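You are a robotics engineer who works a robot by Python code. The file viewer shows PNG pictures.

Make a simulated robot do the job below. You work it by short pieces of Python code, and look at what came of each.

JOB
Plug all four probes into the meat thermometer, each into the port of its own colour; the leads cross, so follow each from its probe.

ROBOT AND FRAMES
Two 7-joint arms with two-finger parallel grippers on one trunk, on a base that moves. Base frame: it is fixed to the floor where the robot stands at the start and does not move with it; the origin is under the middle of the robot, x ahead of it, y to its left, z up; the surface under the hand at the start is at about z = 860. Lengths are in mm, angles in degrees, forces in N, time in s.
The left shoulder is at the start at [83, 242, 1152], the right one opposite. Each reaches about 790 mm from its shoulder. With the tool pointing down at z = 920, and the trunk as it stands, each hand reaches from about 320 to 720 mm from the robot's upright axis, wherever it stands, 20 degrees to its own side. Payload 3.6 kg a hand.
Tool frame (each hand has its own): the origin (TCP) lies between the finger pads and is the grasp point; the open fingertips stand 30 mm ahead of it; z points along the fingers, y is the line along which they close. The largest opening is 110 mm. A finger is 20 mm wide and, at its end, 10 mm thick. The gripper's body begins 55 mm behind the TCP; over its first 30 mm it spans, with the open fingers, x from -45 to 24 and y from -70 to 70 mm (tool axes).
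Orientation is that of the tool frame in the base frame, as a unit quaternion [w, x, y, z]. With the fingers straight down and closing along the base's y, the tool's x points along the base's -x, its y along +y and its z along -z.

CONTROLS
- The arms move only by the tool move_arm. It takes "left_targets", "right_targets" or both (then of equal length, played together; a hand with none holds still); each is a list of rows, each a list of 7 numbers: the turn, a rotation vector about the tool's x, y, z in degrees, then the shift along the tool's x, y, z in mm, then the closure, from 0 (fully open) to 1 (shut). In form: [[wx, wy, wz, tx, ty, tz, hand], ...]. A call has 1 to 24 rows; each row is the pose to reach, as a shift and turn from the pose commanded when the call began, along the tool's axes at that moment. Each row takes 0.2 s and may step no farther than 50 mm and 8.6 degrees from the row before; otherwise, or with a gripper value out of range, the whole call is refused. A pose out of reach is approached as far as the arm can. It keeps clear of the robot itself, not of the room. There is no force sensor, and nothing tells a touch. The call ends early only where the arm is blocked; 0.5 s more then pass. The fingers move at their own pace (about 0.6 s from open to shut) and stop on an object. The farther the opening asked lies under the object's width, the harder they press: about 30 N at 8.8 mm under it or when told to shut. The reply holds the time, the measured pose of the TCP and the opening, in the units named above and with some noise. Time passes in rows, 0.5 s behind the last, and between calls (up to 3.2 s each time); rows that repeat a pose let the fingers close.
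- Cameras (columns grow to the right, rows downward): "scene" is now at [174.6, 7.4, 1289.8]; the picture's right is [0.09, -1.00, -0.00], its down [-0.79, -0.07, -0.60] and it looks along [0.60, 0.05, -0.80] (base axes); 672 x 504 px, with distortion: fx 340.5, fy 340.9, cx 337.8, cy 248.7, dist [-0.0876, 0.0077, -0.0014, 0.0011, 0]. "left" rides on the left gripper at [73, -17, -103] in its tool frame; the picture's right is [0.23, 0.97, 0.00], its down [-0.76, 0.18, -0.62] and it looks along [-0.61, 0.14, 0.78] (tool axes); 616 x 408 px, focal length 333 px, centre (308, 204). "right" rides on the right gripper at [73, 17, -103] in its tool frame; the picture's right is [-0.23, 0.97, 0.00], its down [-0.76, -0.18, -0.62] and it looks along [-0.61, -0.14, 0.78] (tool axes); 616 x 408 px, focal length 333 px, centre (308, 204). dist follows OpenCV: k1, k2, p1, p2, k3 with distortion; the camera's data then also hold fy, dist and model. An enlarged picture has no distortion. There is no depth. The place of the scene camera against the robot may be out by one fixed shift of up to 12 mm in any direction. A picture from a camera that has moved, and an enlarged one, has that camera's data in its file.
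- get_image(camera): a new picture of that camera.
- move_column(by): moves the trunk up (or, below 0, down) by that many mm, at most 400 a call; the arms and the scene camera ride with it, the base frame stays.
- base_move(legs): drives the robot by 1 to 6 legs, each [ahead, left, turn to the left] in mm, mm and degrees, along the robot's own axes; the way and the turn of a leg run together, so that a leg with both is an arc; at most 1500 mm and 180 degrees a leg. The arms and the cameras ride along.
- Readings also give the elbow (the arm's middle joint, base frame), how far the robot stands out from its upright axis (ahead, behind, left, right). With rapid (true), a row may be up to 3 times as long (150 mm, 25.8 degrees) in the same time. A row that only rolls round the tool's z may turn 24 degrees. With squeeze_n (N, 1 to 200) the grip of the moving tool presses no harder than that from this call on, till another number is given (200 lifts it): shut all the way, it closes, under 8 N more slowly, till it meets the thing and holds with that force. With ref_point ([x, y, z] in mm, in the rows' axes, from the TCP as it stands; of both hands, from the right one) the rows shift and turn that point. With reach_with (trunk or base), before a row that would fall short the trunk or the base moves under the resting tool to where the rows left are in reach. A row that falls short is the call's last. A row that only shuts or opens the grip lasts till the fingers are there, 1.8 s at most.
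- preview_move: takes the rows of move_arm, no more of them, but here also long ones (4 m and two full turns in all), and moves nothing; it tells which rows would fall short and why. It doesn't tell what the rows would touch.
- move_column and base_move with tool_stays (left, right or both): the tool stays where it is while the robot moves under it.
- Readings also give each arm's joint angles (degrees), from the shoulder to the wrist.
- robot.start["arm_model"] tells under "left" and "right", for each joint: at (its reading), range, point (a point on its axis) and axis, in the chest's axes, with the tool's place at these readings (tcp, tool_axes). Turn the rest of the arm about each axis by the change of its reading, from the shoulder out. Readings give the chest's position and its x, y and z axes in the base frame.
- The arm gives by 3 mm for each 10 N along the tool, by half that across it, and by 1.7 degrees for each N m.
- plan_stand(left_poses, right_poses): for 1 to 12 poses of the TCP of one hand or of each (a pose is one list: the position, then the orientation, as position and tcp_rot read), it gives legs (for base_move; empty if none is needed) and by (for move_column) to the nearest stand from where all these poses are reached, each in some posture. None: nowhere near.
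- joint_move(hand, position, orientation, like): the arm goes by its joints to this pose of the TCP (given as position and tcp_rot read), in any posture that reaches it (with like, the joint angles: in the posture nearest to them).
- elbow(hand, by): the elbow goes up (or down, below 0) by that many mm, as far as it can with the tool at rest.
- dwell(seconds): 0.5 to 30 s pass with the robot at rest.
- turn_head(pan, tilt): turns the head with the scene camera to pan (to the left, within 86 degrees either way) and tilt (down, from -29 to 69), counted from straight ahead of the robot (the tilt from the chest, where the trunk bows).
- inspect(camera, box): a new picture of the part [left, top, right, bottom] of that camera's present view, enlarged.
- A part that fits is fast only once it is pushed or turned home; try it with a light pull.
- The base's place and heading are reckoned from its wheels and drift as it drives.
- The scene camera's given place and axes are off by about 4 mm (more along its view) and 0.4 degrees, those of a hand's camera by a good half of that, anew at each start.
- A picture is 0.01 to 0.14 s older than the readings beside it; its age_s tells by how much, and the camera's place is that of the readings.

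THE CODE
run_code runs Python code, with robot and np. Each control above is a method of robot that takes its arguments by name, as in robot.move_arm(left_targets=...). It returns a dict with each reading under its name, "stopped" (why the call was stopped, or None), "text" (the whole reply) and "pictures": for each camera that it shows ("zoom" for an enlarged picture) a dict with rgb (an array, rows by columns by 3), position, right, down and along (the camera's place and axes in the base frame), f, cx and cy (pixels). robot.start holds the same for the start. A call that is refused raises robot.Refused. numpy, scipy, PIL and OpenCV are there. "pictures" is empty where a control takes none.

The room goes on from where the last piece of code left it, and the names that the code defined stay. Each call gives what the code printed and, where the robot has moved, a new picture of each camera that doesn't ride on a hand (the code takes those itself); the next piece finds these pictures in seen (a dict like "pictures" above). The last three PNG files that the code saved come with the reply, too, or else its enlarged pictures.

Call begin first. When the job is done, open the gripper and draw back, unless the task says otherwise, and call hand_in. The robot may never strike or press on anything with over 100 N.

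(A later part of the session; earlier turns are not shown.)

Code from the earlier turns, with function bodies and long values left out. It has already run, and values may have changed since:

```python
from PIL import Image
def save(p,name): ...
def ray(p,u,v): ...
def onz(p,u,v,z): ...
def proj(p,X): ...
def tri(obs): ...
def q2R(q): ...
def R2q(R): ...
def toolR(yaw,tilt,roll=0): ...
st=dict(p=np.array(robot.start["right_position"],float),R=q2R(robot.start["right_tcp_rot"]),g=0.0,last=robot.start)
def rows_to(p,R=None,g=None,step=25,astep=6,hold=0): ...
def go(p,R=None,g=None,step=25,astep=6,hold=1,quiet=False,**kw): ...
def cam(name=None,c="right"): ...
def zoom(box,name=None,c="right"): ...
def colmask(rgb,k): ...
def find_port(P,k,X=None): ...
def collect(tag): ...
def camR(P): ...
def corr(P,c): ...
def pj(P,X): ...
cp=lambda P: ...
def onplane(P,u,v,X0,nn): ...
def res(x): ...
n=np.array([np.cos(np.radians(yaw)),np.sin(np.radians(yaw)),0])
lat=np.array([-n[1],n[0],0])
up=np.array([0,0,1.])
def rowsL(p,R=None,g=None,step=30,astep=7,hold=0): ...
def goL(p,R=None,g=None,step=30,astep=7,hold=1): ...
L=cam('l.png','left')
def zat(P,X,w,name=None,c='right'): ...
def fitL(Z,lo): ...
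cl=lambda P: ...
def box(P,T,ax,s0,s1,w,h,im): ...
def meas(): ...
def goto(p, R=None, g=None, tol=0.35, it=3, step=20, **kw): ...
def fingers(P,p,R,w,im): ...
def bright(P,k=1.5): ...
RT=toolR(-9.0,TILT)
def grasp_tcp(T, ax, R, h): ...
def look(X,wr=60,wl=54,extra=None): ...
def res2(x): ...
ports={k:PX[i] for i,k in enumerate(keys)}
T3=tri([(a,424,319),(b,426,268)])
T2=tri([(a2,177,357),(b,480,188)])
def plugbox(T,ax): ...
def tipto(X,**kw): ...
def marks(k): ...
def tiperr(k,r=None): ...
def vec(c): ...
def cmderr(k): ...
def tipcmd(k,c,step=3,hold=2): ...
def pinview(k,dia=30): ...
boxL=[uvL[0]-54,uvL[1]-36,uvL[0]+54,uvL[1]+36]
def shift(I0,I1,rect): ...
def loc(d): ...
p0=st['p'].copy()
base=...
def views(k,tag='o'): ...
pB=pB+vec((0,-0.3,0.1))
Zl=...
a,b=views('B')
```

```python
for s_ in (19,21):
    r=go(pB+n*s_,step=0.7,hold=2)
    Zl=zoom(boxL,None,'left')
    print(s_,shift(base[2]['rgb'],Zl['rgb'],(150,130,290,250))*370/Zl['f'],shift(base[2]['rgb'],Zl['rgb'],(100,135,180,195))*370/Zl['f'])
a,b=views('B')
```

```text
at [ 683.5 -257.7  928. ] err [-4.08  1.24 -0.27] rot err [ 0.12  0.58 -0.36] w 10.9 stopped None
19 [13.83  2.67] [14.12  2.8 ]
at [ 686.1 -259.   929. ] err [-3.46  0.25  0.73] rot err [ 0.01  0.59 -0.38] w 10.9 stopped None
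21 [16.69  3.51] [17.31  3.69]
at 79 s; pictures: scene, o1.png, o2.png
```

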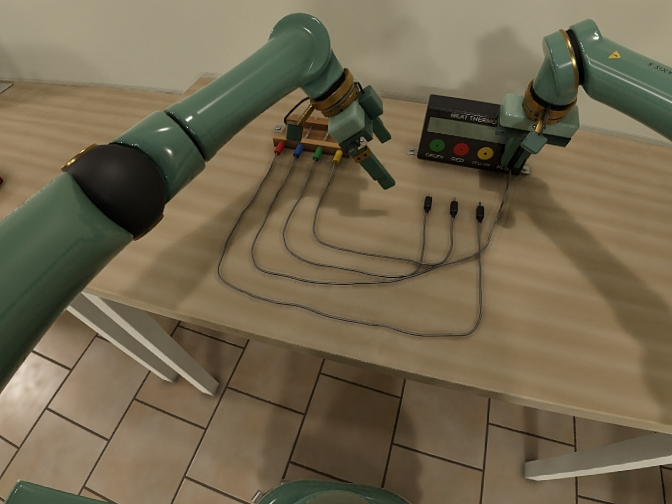

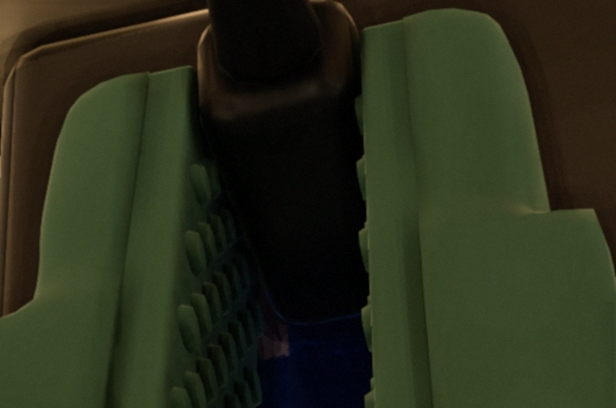

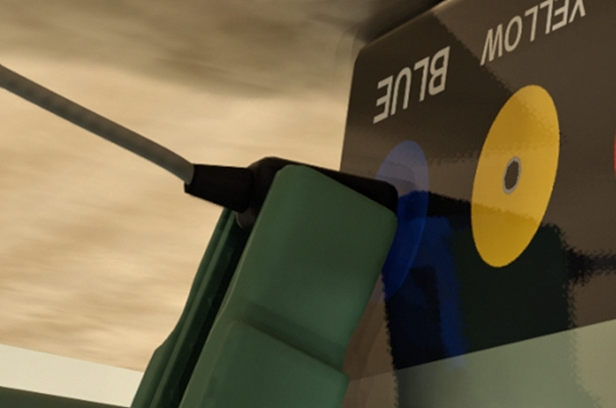

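```python
for s_ in (22.5,18,16):
    r=go(pB+n*s_,step=1.0,hold=2)
    Zl=zoom(boxL,None,'left')
    print(s_,shift(base[2]['rgb'],Zl['rgb'],(150,130,290,250))*370/Zl['f'],shift(base[2]['rgb'],Zl['rgb'],(100,135,180,195))*370/Zl['f'])
r=go(pB+n*17.8,step=1.0,hold=1)
a,b=views('B')
print([pj(b,ports['B']-n*s_)[0] for s_ in (34,35,36,37)])
```

```text
at [ 685.7 -258.6  928.2] err [-5.34  0.88 -0.07] rot err [ 0.01  0.59 -0.38] w 10.9 stopped None
22.5 [17.5   3.65] [17.91  3.76]
at [ 685.3 -258.6  927.8] err [-1.3   0.19 -0.47] rot err [-0.18 -0.21 -0.28] w 10.9 stopped None
18 [16.53  3.73] [17.07  3.77]
at [ 686.7 -258.9  927.7] err [ 2.08 -0.42 -0.57] rot err [-0.19 -0.32 -0.28] w 10.9 stopped None
16 [15.93  3.92] [16.63  3.94]
at [ 686.8 -258.9  927.7] err [ 0.4  -0.14 -0.57] rot err [-0.18 -0.21 -0.28] w 10.9 stopped None
[array([187.59, 183.73]), array([181.82, 182.41]), array([176.03, 181.1 ]), array([170.24, 179.78])]
at 83 s; pictures: scene, o1.png, o2.png
```

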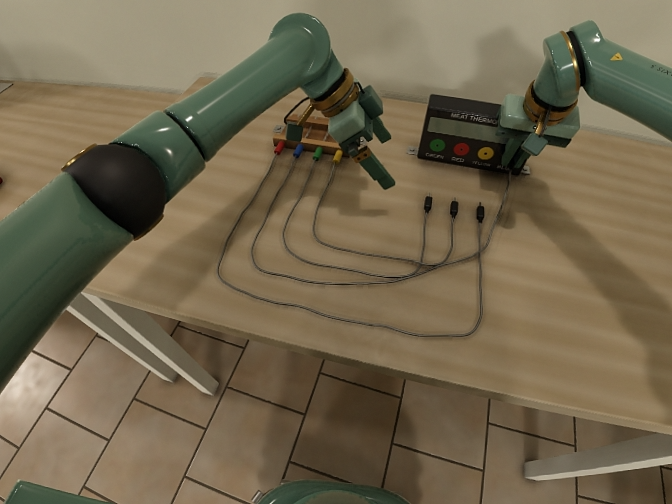

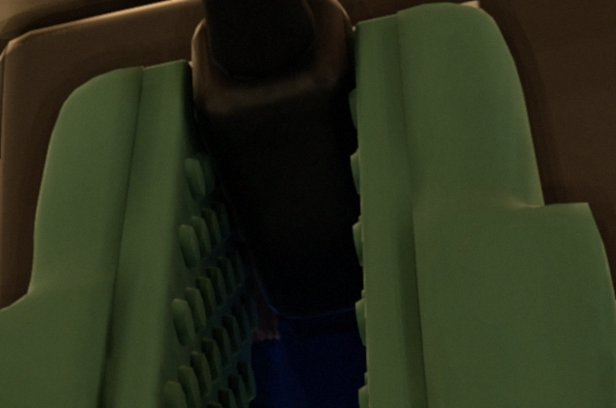

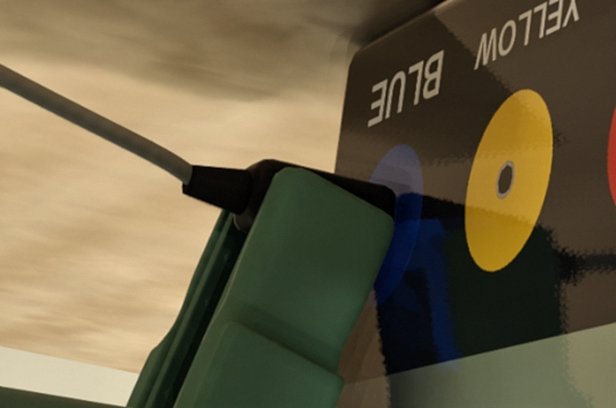

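```python
r=go(st['p'],g=0.76,hold=3)
r=go(st['p']+up*25-n*12,step=8)
r=go(st['p']+up*10-n*60+lat*30,step=20,hold=2)
Hh=cam('h.png')
b=zat(cl(L),ports['B']-n*14,44,c='left');Image.fromarray(bright(b,1.4)).save('o2.png'); b=cl(b)
print([pj(b,ports['B']-n*s_)[0] for s_ in (0,34,35,36,37)],pj(b,ports['Y'])[0])
L2=cam('l.png','left')
```

```text
at [ 684.9 -257.7  930.2] err [-1.5   1.06  1.93] rot err [-0.18 -0.21 -0.28] w 26.9 stopped None
at [ 672.4 -255.   954.6] err [-2.14  1.9   1.33] rot err [-0.21 -0.32 -0.16] w 26.9 stopped None
at [ 618.3 -216.3  963.6] err [-1.61  1.68  0.33] rot err [-0.19 -0.32 -0.28] w 26.9 stopped None
[array([387.05, 218.41]), array([197.  , 175.38]), array([191.24, 174.08]), array([185.46, 172.77]), array([179.68, 171.46])] [508.15 172.11]
at 87 s; pictures: scene, h.png, o2.png, l.png
```

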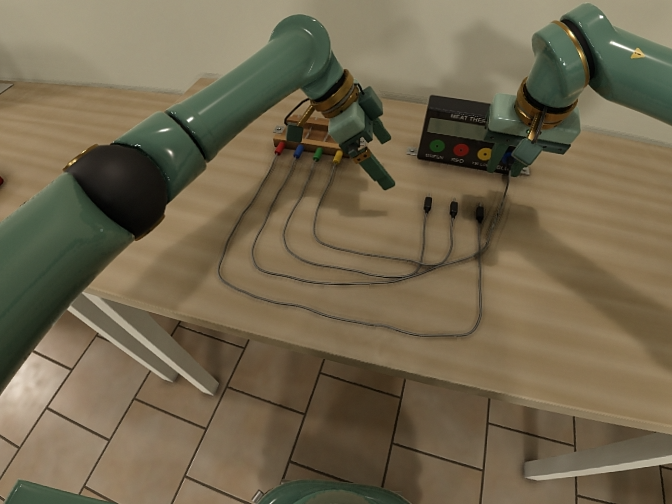

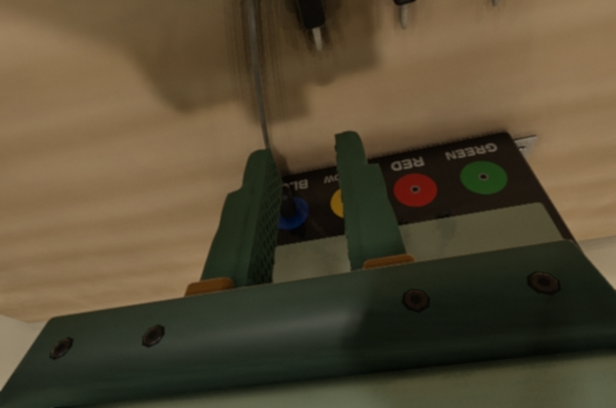

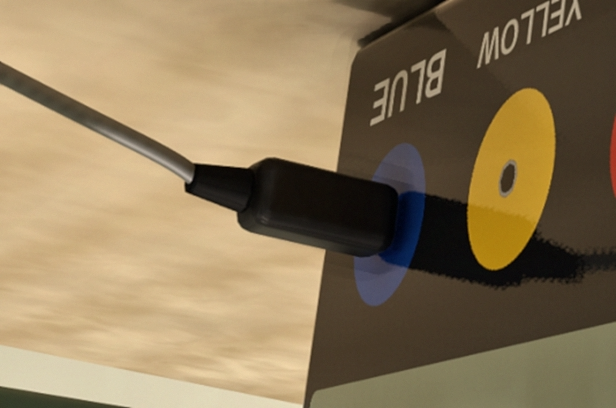

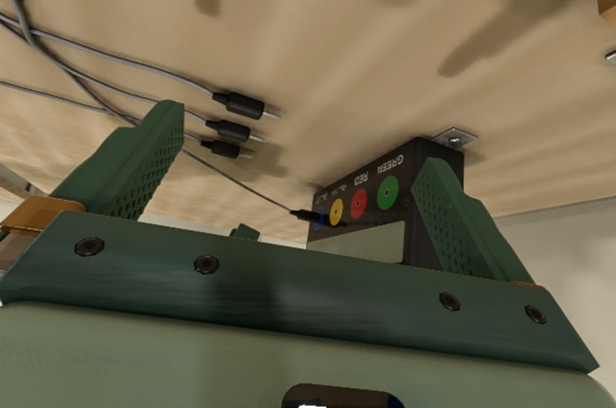

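```python
MO=np.array([-1.4,1.35,0.4])   # mean (real - my commanded count)
Ty=T2[0]
go(grasp_tcp(Ty,n,RT,40)-MO,RT,g=0.76,step=20,hold=0)
go(grasp_tcp(Ty,n,RT,11)-MO,RT,step=10,hold=3)
a,b,p,R=look(Ty-20*n+up*3,70,70,extra=plugbox(Ty,n))
```

```text
at [ 593.6 -150.2  939. ] err [0.31 3.24 4.94] rot err [-0.08 -0.1  -0.15] w 26.9 stopped None
at [ 594.  -152.1  907. ] err [0.71 1.34 1.94] rot err [-0.08 -0.1  -0.15] w 26.9 stopped None
at 90 s; pictures: scene, o1.png, o2.png
```

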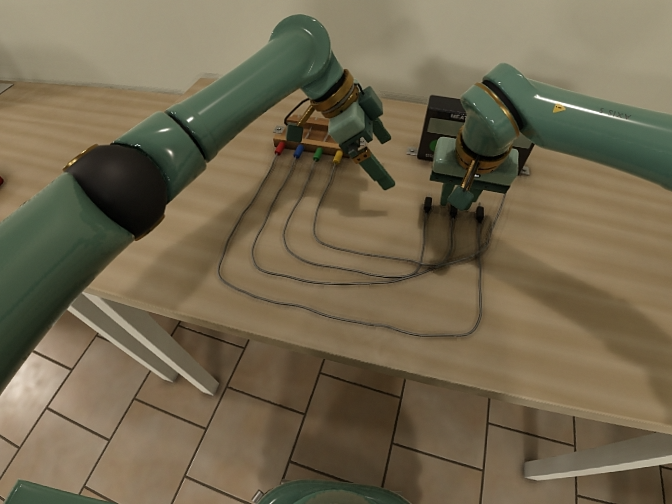

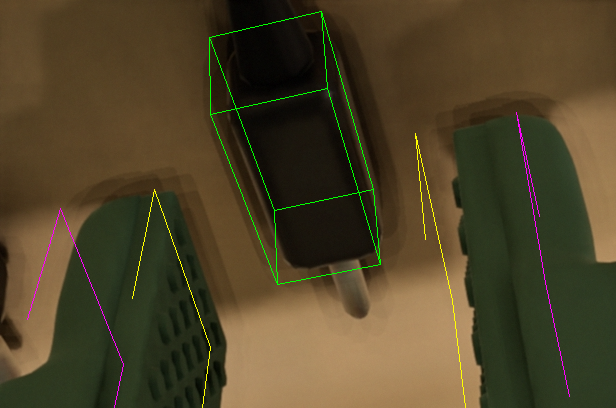

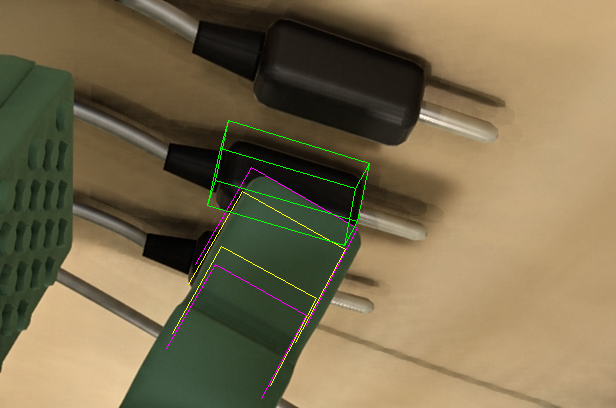

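```python
go(grasp_tcp(Ty,n,RT,-1.2)-MO-lat*0.3,RT,step=4,hold=2)
r=go(st['p'],g=1.0,hold=5,squeeze_n=40)
a,b,p,R=look(Ty-20*n+up*3,70,70,extra=plugbox(Ty,n))
```

```text
at [ 593.5 -153.   894.2] err [0.25 0.73 1.34] rot err [-0.08 -0.1  -0.15] w 26.9 stopped None
at [ 593.1 -153.1  894.4] err [-0.15  0.63  1.54] rot err [-0.07  0.01 -0.15] w 10.7 stopped None
at 93 s; pictures: scene, o1.png, o2.png
```

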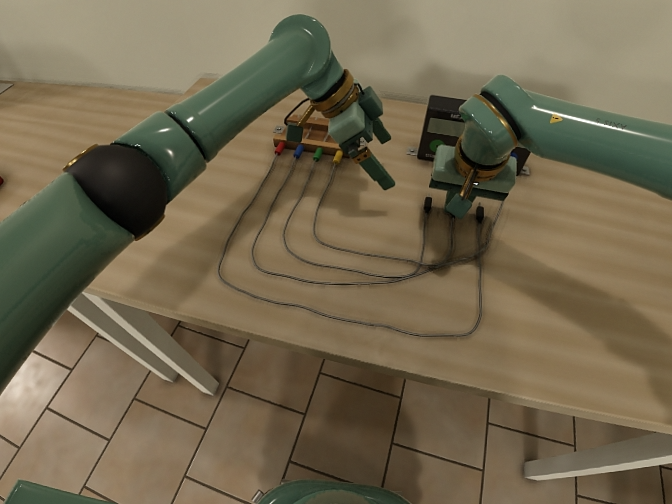

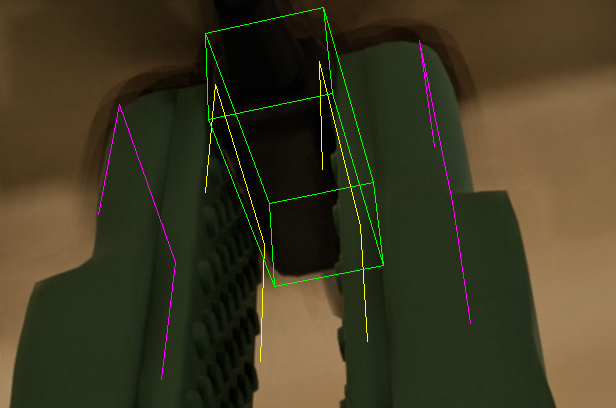

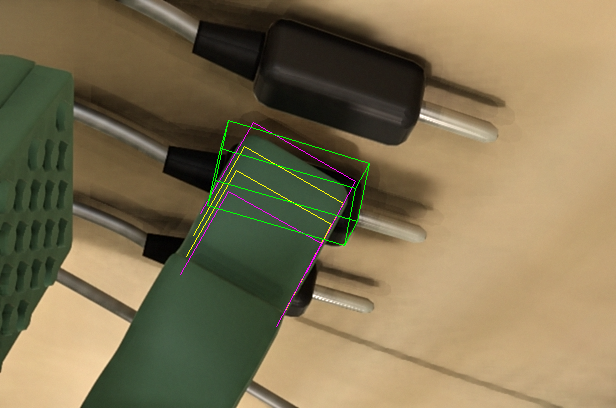

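```python
pY=pB+ports['Y']-ports['B']
go(st['p']+up*22+n*8,step=8,hold=0)
go(pY-n*18+lat*45,step=12,hold=0)
go(pY-n*12,step=10,hold=0)
go(pY-n*1,step=3,hold=3)
def views2(k):
    a=zat(cp(cam()),ports[k]-n*2,34); b=zat(cl(L),ports[k]-n*8,30,c='left')
    Image.fromarray(bright(a,2.2)).save('o1.png');Image.fromarray(bright(b,1.4)).save('o2.png')
    return cp(a),cl(b)
a,b=views2('Y')
```

```text
at [ 600.5 -153.9  916.5] err [-0.65  1.07  1.64] rot err [-0.08 -0.1  -0.15] w 10.7 stopped None
at [ 662.8 -163.8  928. ] err [-2.19  0.57 -0.24] rot err [-0.08 -0.1  -0.15] w 10.7 stopped None
at [ 665.6 -209.2  929.1] err [1.64 0.55 0.86] rot err [ 0.05  0.   -0.14] w 10.7 stopped None
at [ 672.7 -209.8  928.4] err [-2.13  1.66  0.16] rot err [-0.08 -0.1  -0.15] w 10.7 stopped None
at 99 s; pictures: scene, o1.png, o2.png
```

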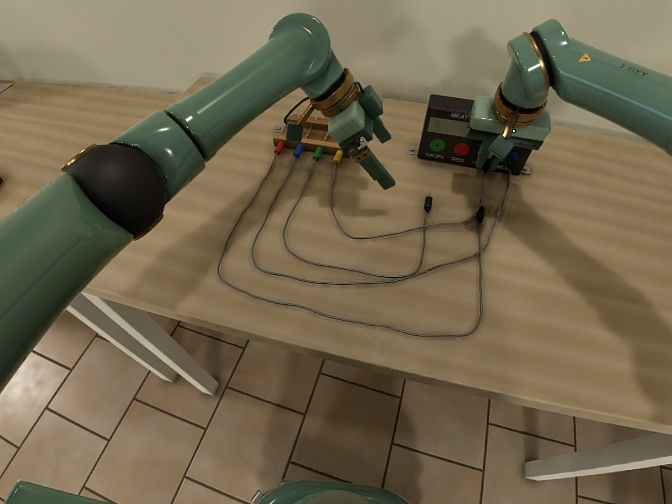

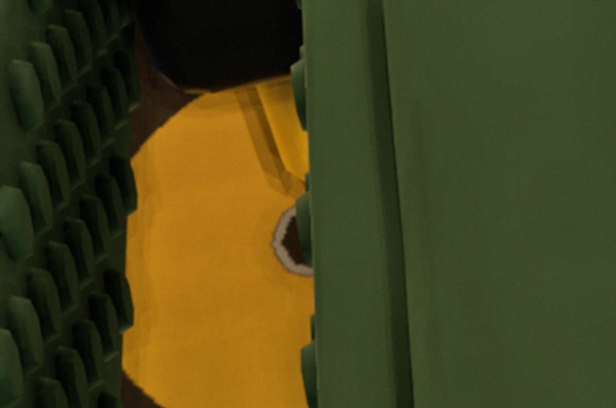

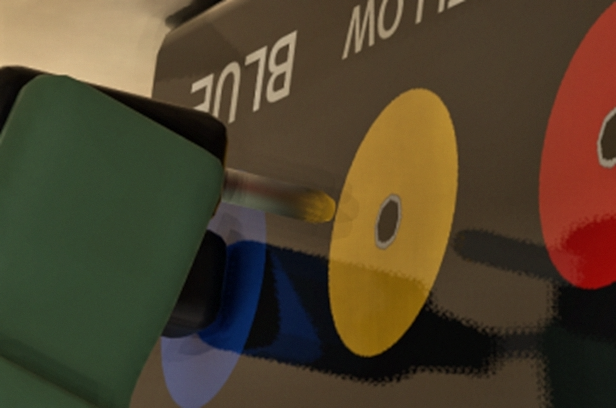

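```python
def rel(k,a,b,ringa,tipa,ringb,tipb):
    out=[]
    for P,ring,tip in((a,ringa,tipa),(b,ringb,tipb)):
        Q=dict(P); o,d=ray(P,*ring); v=ports[k]-o; Q['position']=o+(v-(v@d)*d); out.append((Q,*tip))
    X,e=tri(out); print("ball centre rel. hole",loc(X-ports[k]),e); return loc(X-ports[k])
e=rel('Y',a,b,(312,240),(313,152),(388,221),(320,206))
zs=zoom([400,150,540,255],'zs.png','scene'); L2=cam('l.png','left')
```

```text
ball centre rel. hole [-8.56  1.8   0.52] [0.1301806422857785, 0.13018064228560905]
at 99 s; pictures: zs.png, l.png
```

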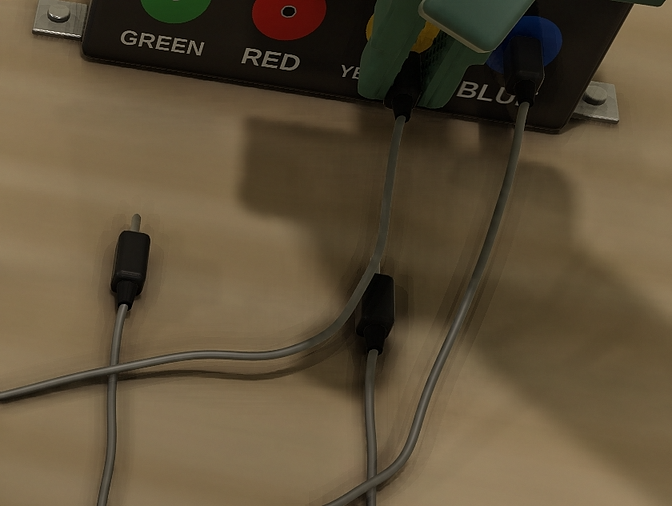

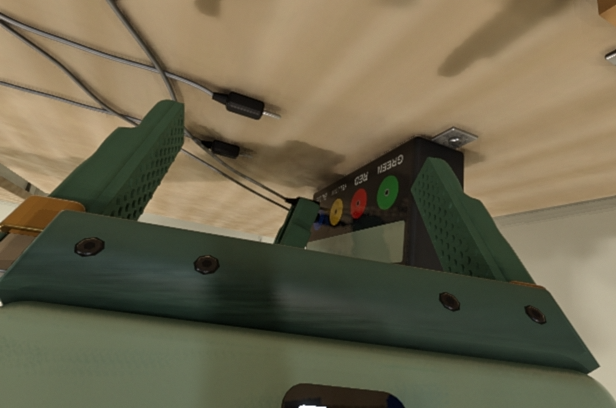

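```python
pY=pY+vec((0,-1.5,-0.4))
go(pY+n*2,step=1.5,hold=3)
a,b=views2('Y')
```

```text
at [ 676.7 -212.1  928.5] err [-0.86  1.3   0.66] rot err [-0.07  0.01 -0.15] w 10.7 stopped None
at 100 s; pictures: scene, o1.png, o2.png
```

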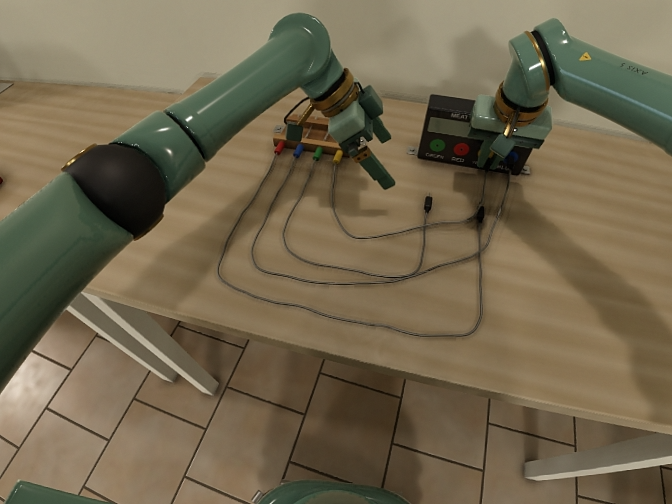

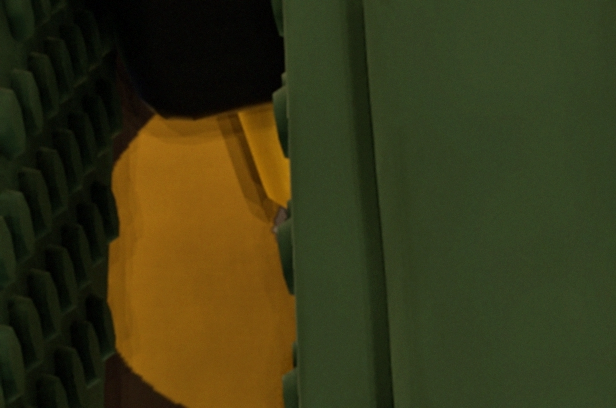

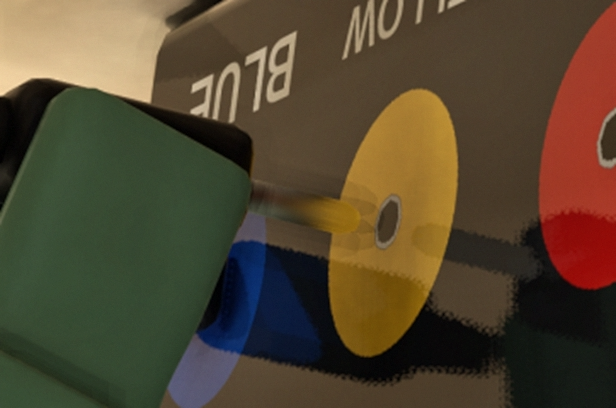

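```python
e=rel('Y',a,b,(311,240),(294,179),(387.5,221),(344,217))
pY=pY+vec((0,-0.5*e[1]-0.15,-0.5*e[2]))
uvL=pj(cl(L),ports['Y']-n*16)[0]; boxL=[uvL[0]-54,uvL[1]-36,uvL[0]+54,uvL[1]+36]
Z0=zoom(boxL,None,'left')
go(pY+n*9,step=1.0,hold=2)
a,b=views2('Y'); save(Z0,'z0.png')
```

```text
ball centre rel. hole [-5.3   0.21  0.28] [0.5525500935357042, 0.5525500935356185]
at [ 681.  -213.2  928.3] err [-3.43  1.53  0.6 ] rot err [0.14 0.13 0.11] w 10.7 stopped None
at 102 s; pictures: scene, o1.png, o2.png, z0.png
```

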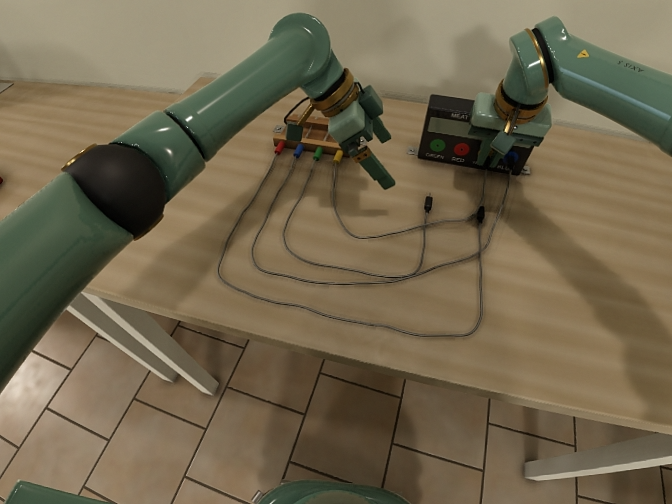

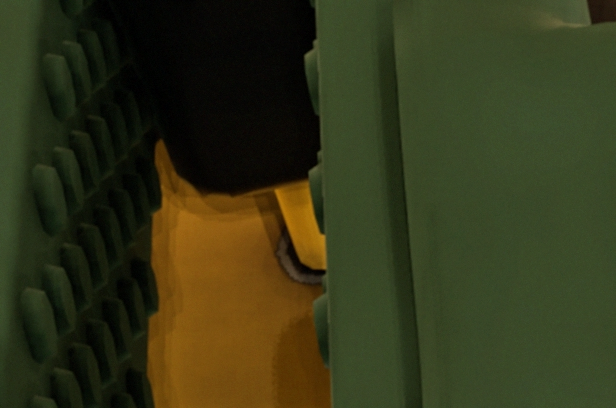

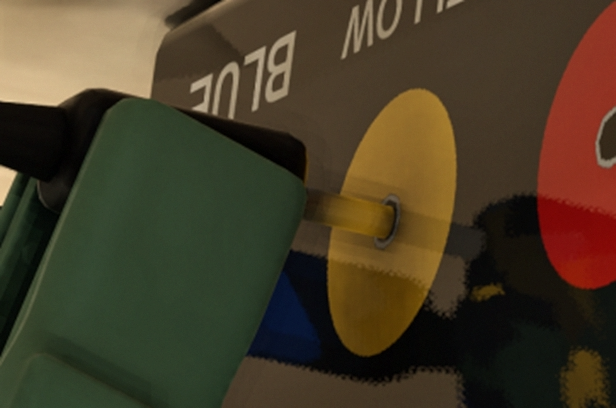

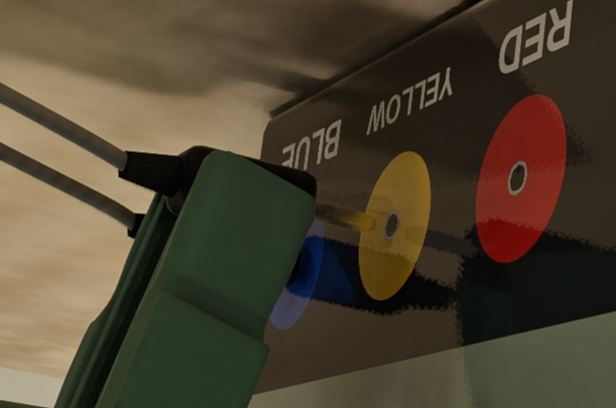

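```python
def travel(Z0,k,rect_plug,rect_ref):
    Zl=zoom(boxL,None,'left'); d=np.linalg.norm(ports[k]-n*30-cl(L)['position'])
    dd=(ports[k]-n*30-cl(L)['position'])@cl(L)['along']
    s=shift(Z0['rgb'],Zl['rgb'],rect_plug)-shift(Z0['rgb'],Zl['rgb'],rect_ref)
    ax=pj(cl(Z0),ports[k]-n*35)[0]-pj(cl(Z0),ports[k]-n*52)[0]
    return 17*(s@ax)/(ax@ax),Zl
for s_ in (15,20,22.5,24):
    r=go(pY+n*s_,step=0.9,hold=2)
    print(s_,travel(Z0,'Y',(100,135,175,195),(480,20,580,90))[0])
a,b=views2('Y')
```

```text
at [ 686.9 -214.   928. ] err [-3.46  1.66  0.3 ] rot err [0.17 0.47 0.11] w 10.7 stopped None
15 11.014313597117294
at [ 692.7 -214.2  928.9] err [-2.6   2.24  1.2 ] rot err [0.18 0.58 0.11] w 10.7 stopped None
20 4.944237253864485
at [ 694.7 -214.2  927.5] err [-3.07  2.62 -0.2 ] rot err [ 0.19  0.58 -0.01] w 10.7 stopped None
22.5 4.806566395679887
at [ 694.8 -214.   927.5] err [-4.45  3.06 -0.2 ] rot err [ 0.12  0.7  -0.25] w 10.7 stopped None
24 4.701643902043971
at 108 s; pictures: scene, o1.png, o2.png
```

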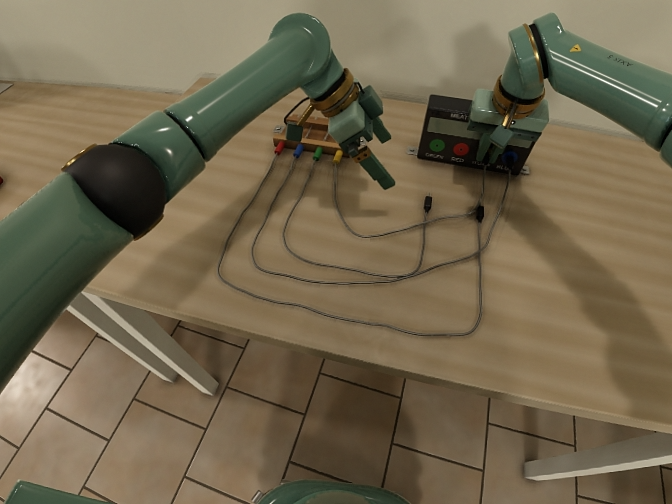

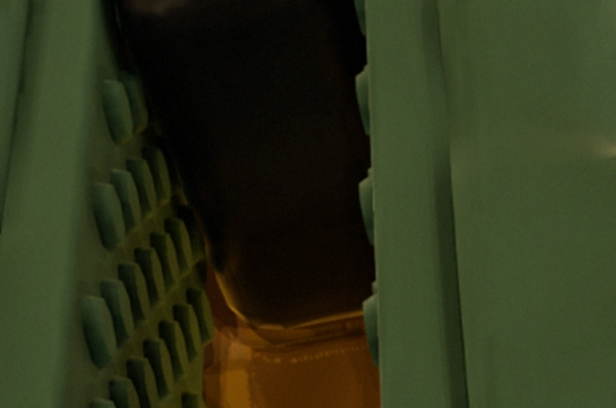

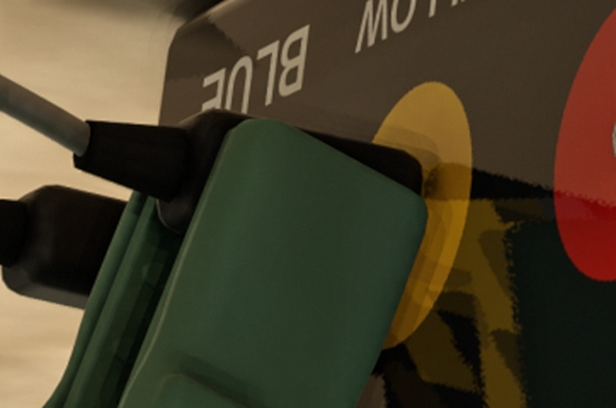

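```python
go(pY+n*17.3,step=1.5,hold=2)
go(pY+n*19.2,step=1.5,hold=1)
go(st['p'],g=0.78,hold=3)
go(st['p']+up*25-n*12,step=8)
go(st['p']+up*15-n*70+lat*12,step=20,hold=2)
Hh=cam('h.png')
b=zat(cl(L),ports['Y']-n*14,54,c='left');Image.fromarray(bright(b,1.4)).save('o2.png'); b=cl(b)
print([pj(b,ports['Y']-n*s_)[0] for s_ in (0,34,35,36,37)],pj(b,ports['R'])[0])
L2=cam('l.png','left')
```

```text
at [ 694.2 -214.2  927. ] err [ 1.57  1.82 -0.7 ] rot err [ 0.1  -0.23  0.22] w 10.7 stopped None
at [ 694.3 -214.3  927.1] err [-0.21  2.01 -0.6 ] rot err [ 0.21 -0.11  0.36] w 10.7 stopped None
at [ 693.7 -216.9  927.5] err [-0.81 -0.59 -0.2 ] rot err [ 0.21 -0.11  0.36] w 23.6 stopped None
at [ 681.8 -214.1  953.2] err [-0.86  0.36  0.5 ] rot err [0.24 0.   0.13] w 23.6 stopped None
at [ 614.3 -191.   969. ] err [-1.06  0.77  1.3 ] rot err [ 0.22 -0.12  0.23] w 23.6 stopped None
[array([376.07, 221.87]), array([204.68, 180.74]), array([199.46, 179.49]), array([194.23, 178.24]), array([188.99, 176.98])] [501.05 173.99]
at 114 s; pictures: scene, h.png, o2.png, l.png
```

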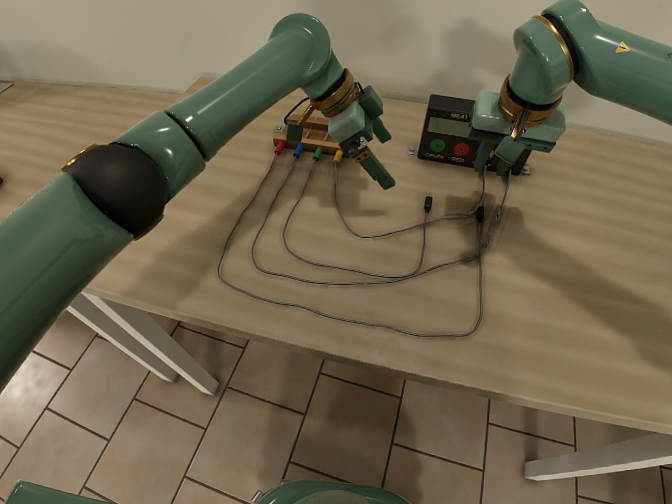

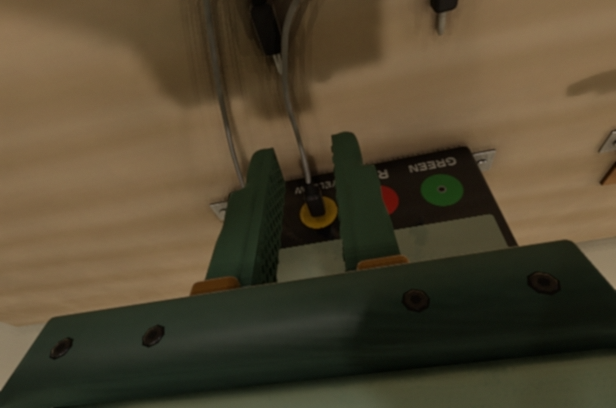

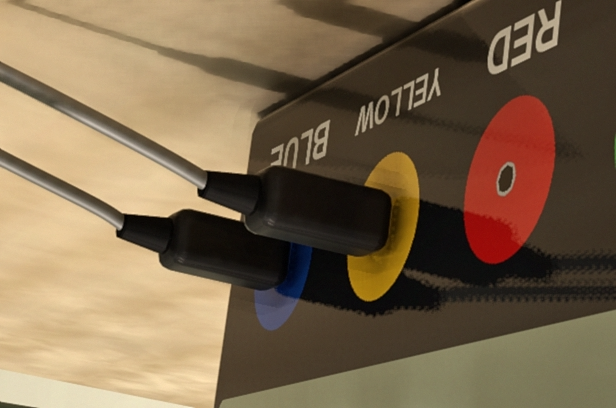

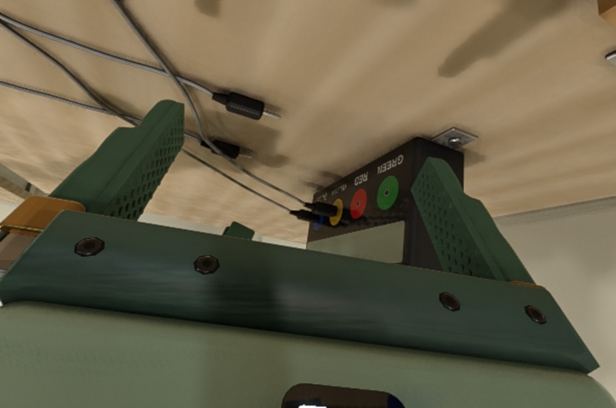

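```python
Tr=T3[0]
go(grasp_tcp(Tr,n,RT,65)-MO-n*5,RT,step=15,hold=3)
Hh=cam('h.png')
A3=cp(zat(cp(Hh),Tr-15*n+up*5,110)); B3=cl(zat(cl(L),Tr-15*n+up*10+lat*10,70,c='left'))
for P,nm in((A3,'o1.png'),(B3,'o2.png')):
    im=bright(P); plugbox(Tr,n)(P,im); Image.fromarray(im).save(nm)
```

```text
at [ 578.  -195.4  959.6] err [-3.48  1.9   0.51] rot err [ 0.22 -0.12  0.23] w 23.6 stopped None
at 115 s; pictures: scene, h.png, o1.png, o2.png
```

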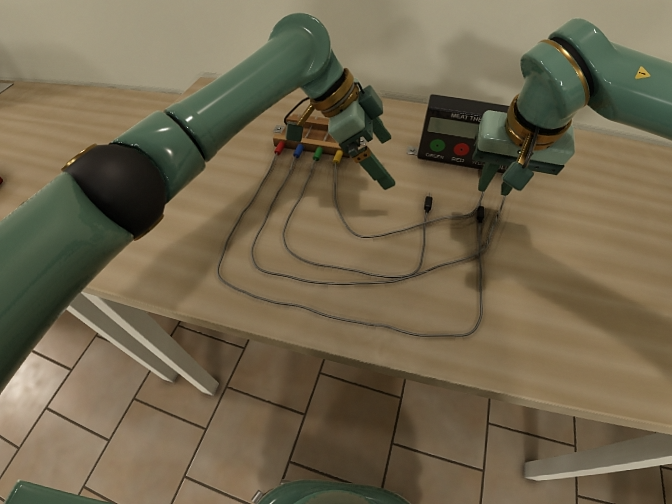

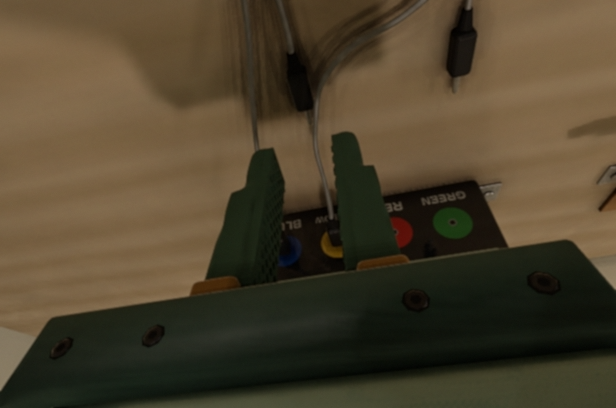

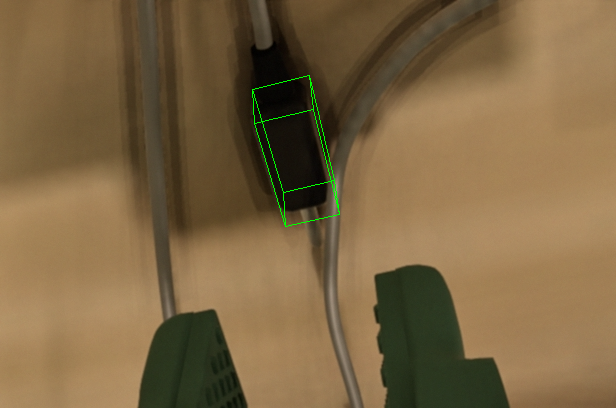

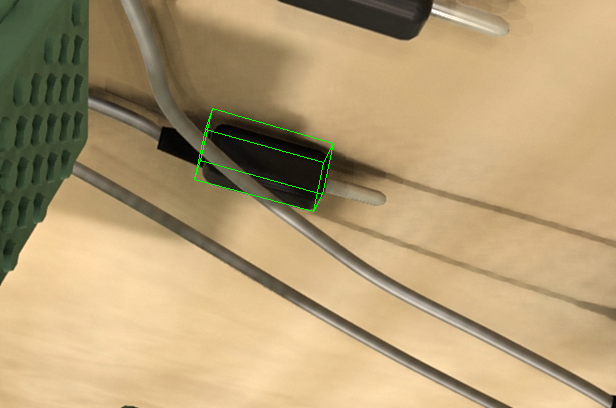

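```python
def dense(pts,m=30):
    pts=np.array(pts,float); return np.concatenate([np.linspace(pts[i],pts[i+1],m,endpoint=False) for i in range(len(pts)-1)]+[pts[-1:]])
def curve(Pa,pa,Pb,pb,T):
    db=dense(pb)
    for q in pa:
        best=min((tri([(Pa,*q),(Pb,*u)]) for u in db),key=lambda t:t[1][0])
        print(q,loc(best[0]-T),round(best[1][0],2))
print('yellow (axial, lateral, up from the red plug tip)')
curve(A3,[(460,12),(420,40),(385,78),(358,118),(342,160),(333,210),(330,280),(337,335),(355,405)],B3,[(130,0),(150,50),(165,102),(195,138),(260,194),(330,245),(380,280),(470,327),(608,402)],Tr)
print('blue')
curve(A3,[(148,10),(152,100),(158,200),(168,310)],B3,[(78,170),(180,230),(280,288),(400,352),(505,407)],Tr)
```

```text
yellow (axial, lateral, up from the red plug tip)
(460, 12) [-49.06  36.22   4.21] 0.04
(420, 40) [-46.36  28.31   5.47] 0.05
(385, 78) [-41.1   20.75   6.59] 0.07
(358, 118) [-34.68  14.23   7.64] 0.13
(342, 160) [-27.76   9.49   9.52] 0.13
(333, 210) [-18.09   5.44  12.34] 0.09
(330, 280) [-3.64  1.45 16.92] 0.01
(337, 335) [ 9.56  0.05 20.91] 0.11
(355, 405) [28.65  0.22 25.97] 0.11
blue
(148, 10) [-62.7  -18.65   5.51] 1.34
(152, 100) [-49.24 -22.92   8.7 ] 0.11
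(158, 200) [-30.53 -28.45  12.84] 0.01
(168, 310) [ -6.33 -34.84  18.16] 0.23
at 115 s; pictures: none, as the robot has not moved
```

```python
G=grasp_tcp(Tr,n,RT,-1.4)-MO
go(G-n*27+up*25,RT,g=1-15/110,step=12,hold=1)
go(G-n*27+up*10,step=5,hold=2)
def views3(X,wr=80,wl=66):
    a=zat(cp(cam()),X,wr); b=zat(cl(L),X,wl,c='left')
    Image.fromarray(bright(a,1.8)).save('o1.png');Image.fromarray(bright(b,1.3)).save('o2.png')
    return cp(a),cl(b)
a,b=views3(Tr-n*38+up*4)
```

```text
at [ 557.7 -192.6  918. ] err [-2.05  1.29  0.31] rot err [0.23 0.01 0.24] w 14.8 stopped None
at [ 558.7 -193.7  902.8] err [-1.05  0.19  0.11] rot err [0.23 0.01 0.24] w 14.8 stopped None
at 118 s; pictures: scene, o1.png, o2.png
```

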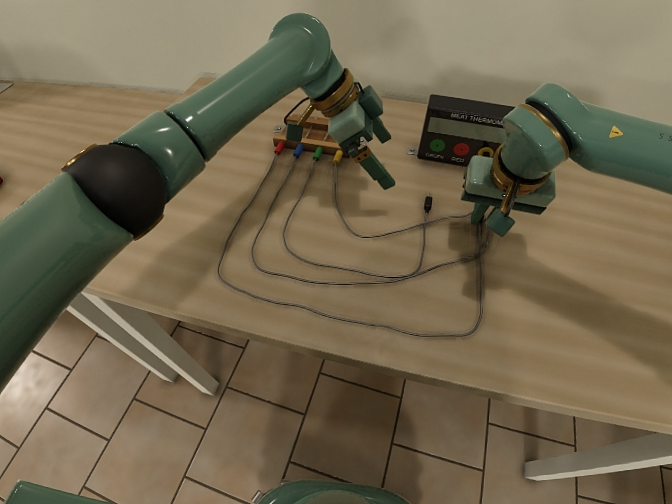

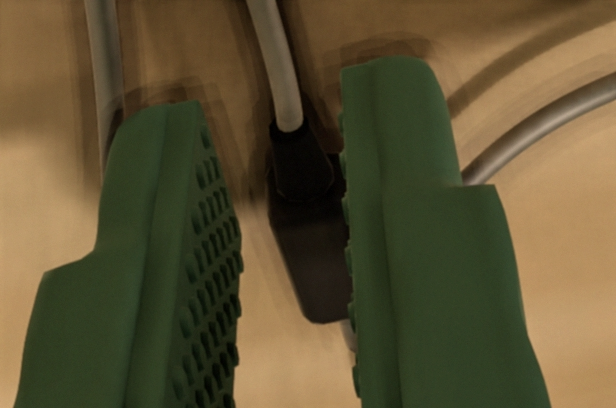

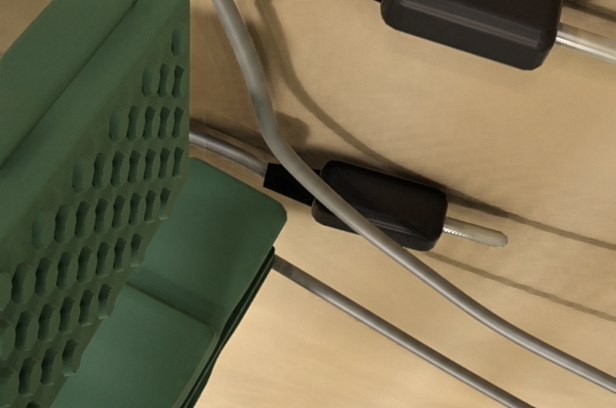

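```python
go(G-n*27+lat*1.0,step=3,hold=1)
go(G-n*25+lat*0.3,g=1-21/110,step=3,hold=2)
go(G-n*12,step=3,hold=2)
a,b=views3(Tr-n*30+up*4)
```

```text
at [ 558.6 -193.4  894. ] err [-1.3  -0.49  1.31] rot err [0.23 0.01 0.24] w 14.8 stopped None
at [ 561.  -192.8  893.3] err [-0.77  1.11  0.61] rot err [0.24 0.12 0.24] w 20.9 stopped None
at [ 573.  -194.9  893.9] err [-1.57  1.31  1.21] rot err [0.24 0.12 0.24] w 20.9 stopped None
at 121 s; pictures: scene, o1.png, o2.png
```

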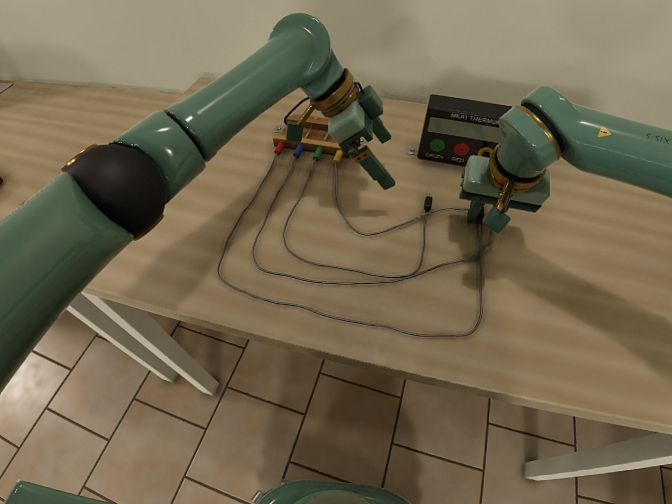

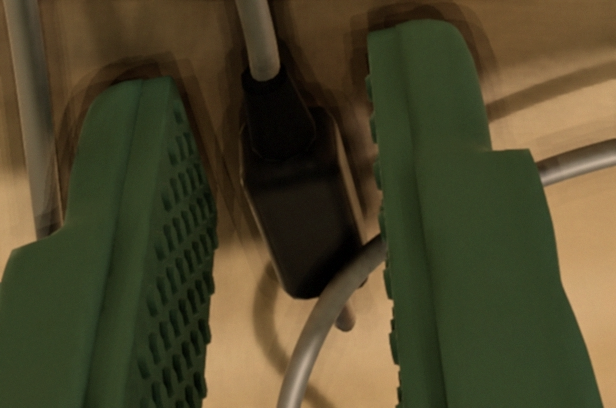

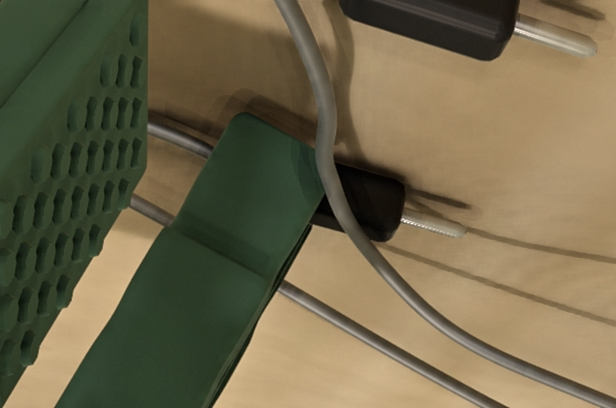

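```python
go(st['p'],g=1.0,hold=4,squeeze_n=25)
go(G-n*50+up*0.6+lat*3,step=4,hold=2)
a,b=views3(Tr-n*60+up*4,100,80)
zs=zoom([400,150,540,255],'zs.png','scene')
```

```text
at [ 573.2 -195.4  894.5] err [-1.37  0.81  1.81] rot err [ 0.16  0.24 -0.  ] w 11.1 stopped None
at [ 536.2 -188.   893.6] err [-1.29 -0.63  0.31] rot err [ 0.16  0.24 -0.  ] w 11.1 stopped None
at 125 s; pictures: scene, o1.png, o2.png, zs.png
```

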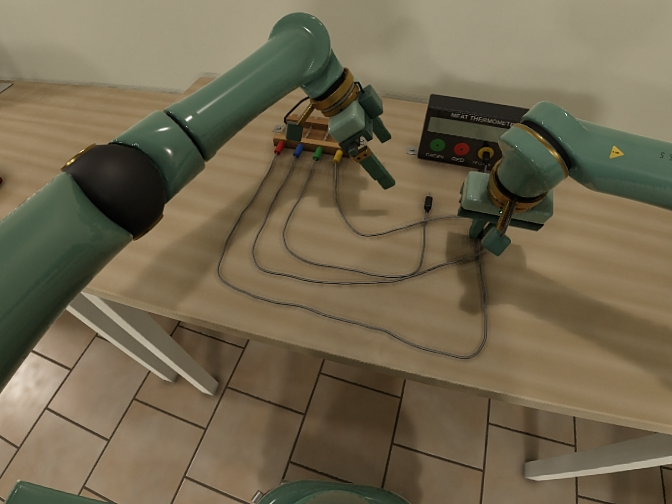

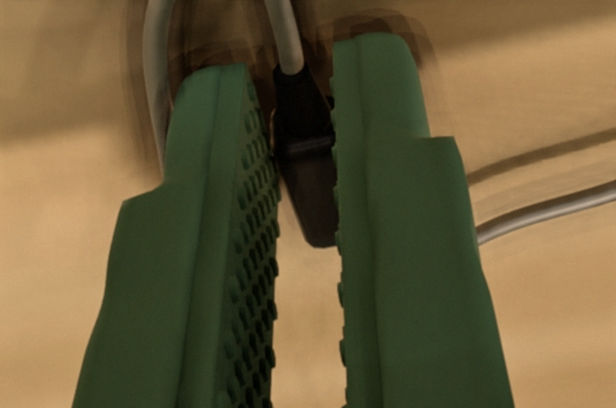

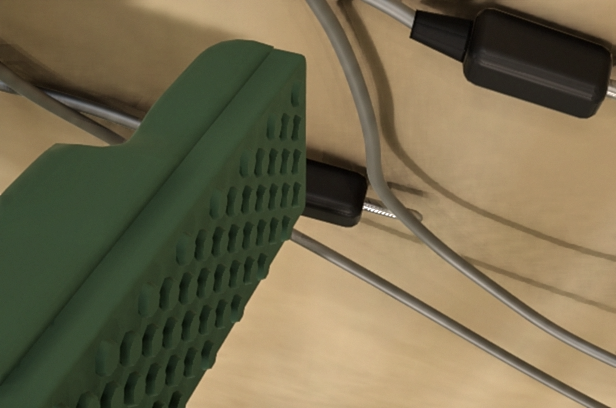

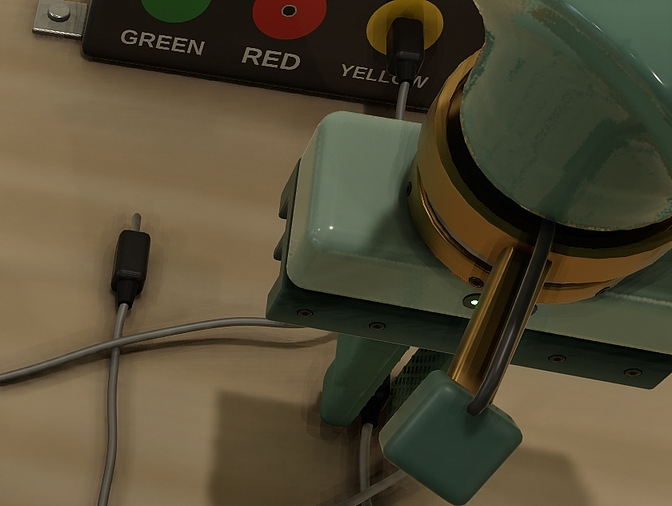

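```python
go(G-n*50+lat*3-up*0.2,step=4,hold=1)
go(st['p'],g=1-18/110,hold=3)
go(G-n*38+lat*3,step=3,hold=2)
Tr2=Tr-n*38+lat*3
a,b,p,R=look(Tr2-20*n+up*3,70,70,extra=plugbox(Tr2,n))
```

```text
at [ 535.5 -189.2  894.4] err [-1.99 -1.83  1.91] rot err [ 0.16  0.24 -0.  ] w 11.1 stopped None
at [ 535.1 -189.1  894.7] err [-2.39 -1.73  2.21] rot err [-0.19  0.15 -0.05] w 18.0 stopped None
at [ 547.4 -188.1  893.2] err [-1.95  1.13  0.51] rot err [-0.19  0.15 -0.05] w 18.0 stopped None
at 129 s; pictures: scene, o1.png, o2.png
```

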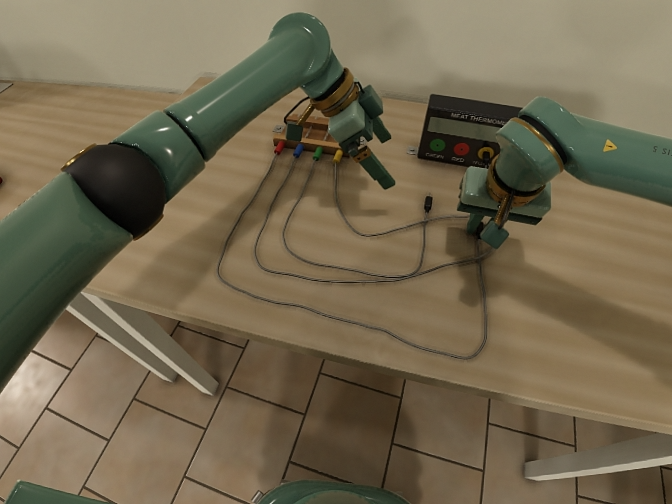

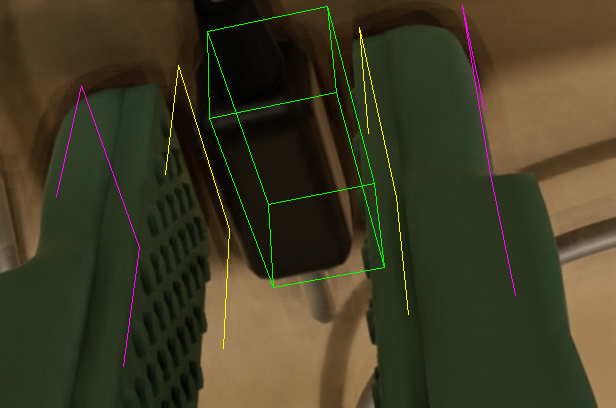

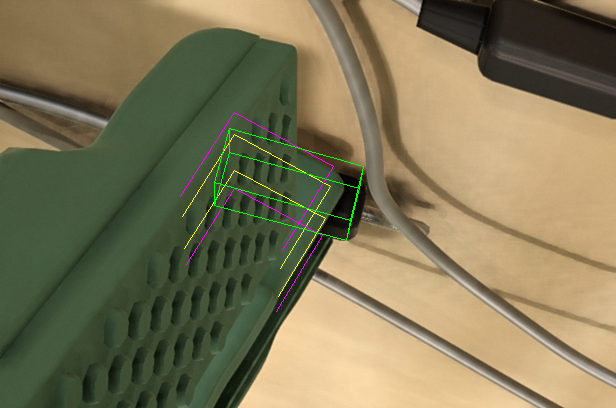

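```python
go(st['p'],g=1.0,hold=4,squeeze_n=40)
go(st['p']+up*25-n*3,step=6,hold=0)
go(st['p']+up*20+lat*15+n*10,step=10,hold=0)
pR=pY+ports['R']-ports['Y']
go(pR-n*45+up*8,step=12,hold=1)
s1=robot.get_image(camera='scene')['pictures']['scene']
go(pR-n*12,step=8,hold=0)
go(pR-n*1,step=3,hold=3)
a,b=views2('R')
```

```text
at [ 547.8 -188.1  893.5] err [-1.55  1.13  0.81] rot err [-0.18  0.26 -0.05] w 10.9 stopped None
at [ 544.8 -188.1  919. ] err [-1.58  0.66  1.31] rot err [-0.19  0.15 -0.05] w 10.9 stopped None
at [ 557.4 -175.8  940.5] err [-1.18 -0.31  2.81] rot err [-0.18  0.26 -0.05] w 10.9 stopped None
at [ 636.5 -160.9  937.4] err [-1.55  1.09  1.72] rot err [-0.18  0.26 -0.05] w 10.9 stopped None
at [ 668.4 -166.2  929.5] err [-2.25  0.9   1.82] rot err [-0.22 -0.09  0.06] w 10.9 stopped None
at [ 678.8 -166.7  929.3] err [-2.72  2.1   1.62] rot err [-0.22 -0.09  0.06] w 10.9 stopped None
at 138 s; pictures: scene, o1.png, o2.png
```

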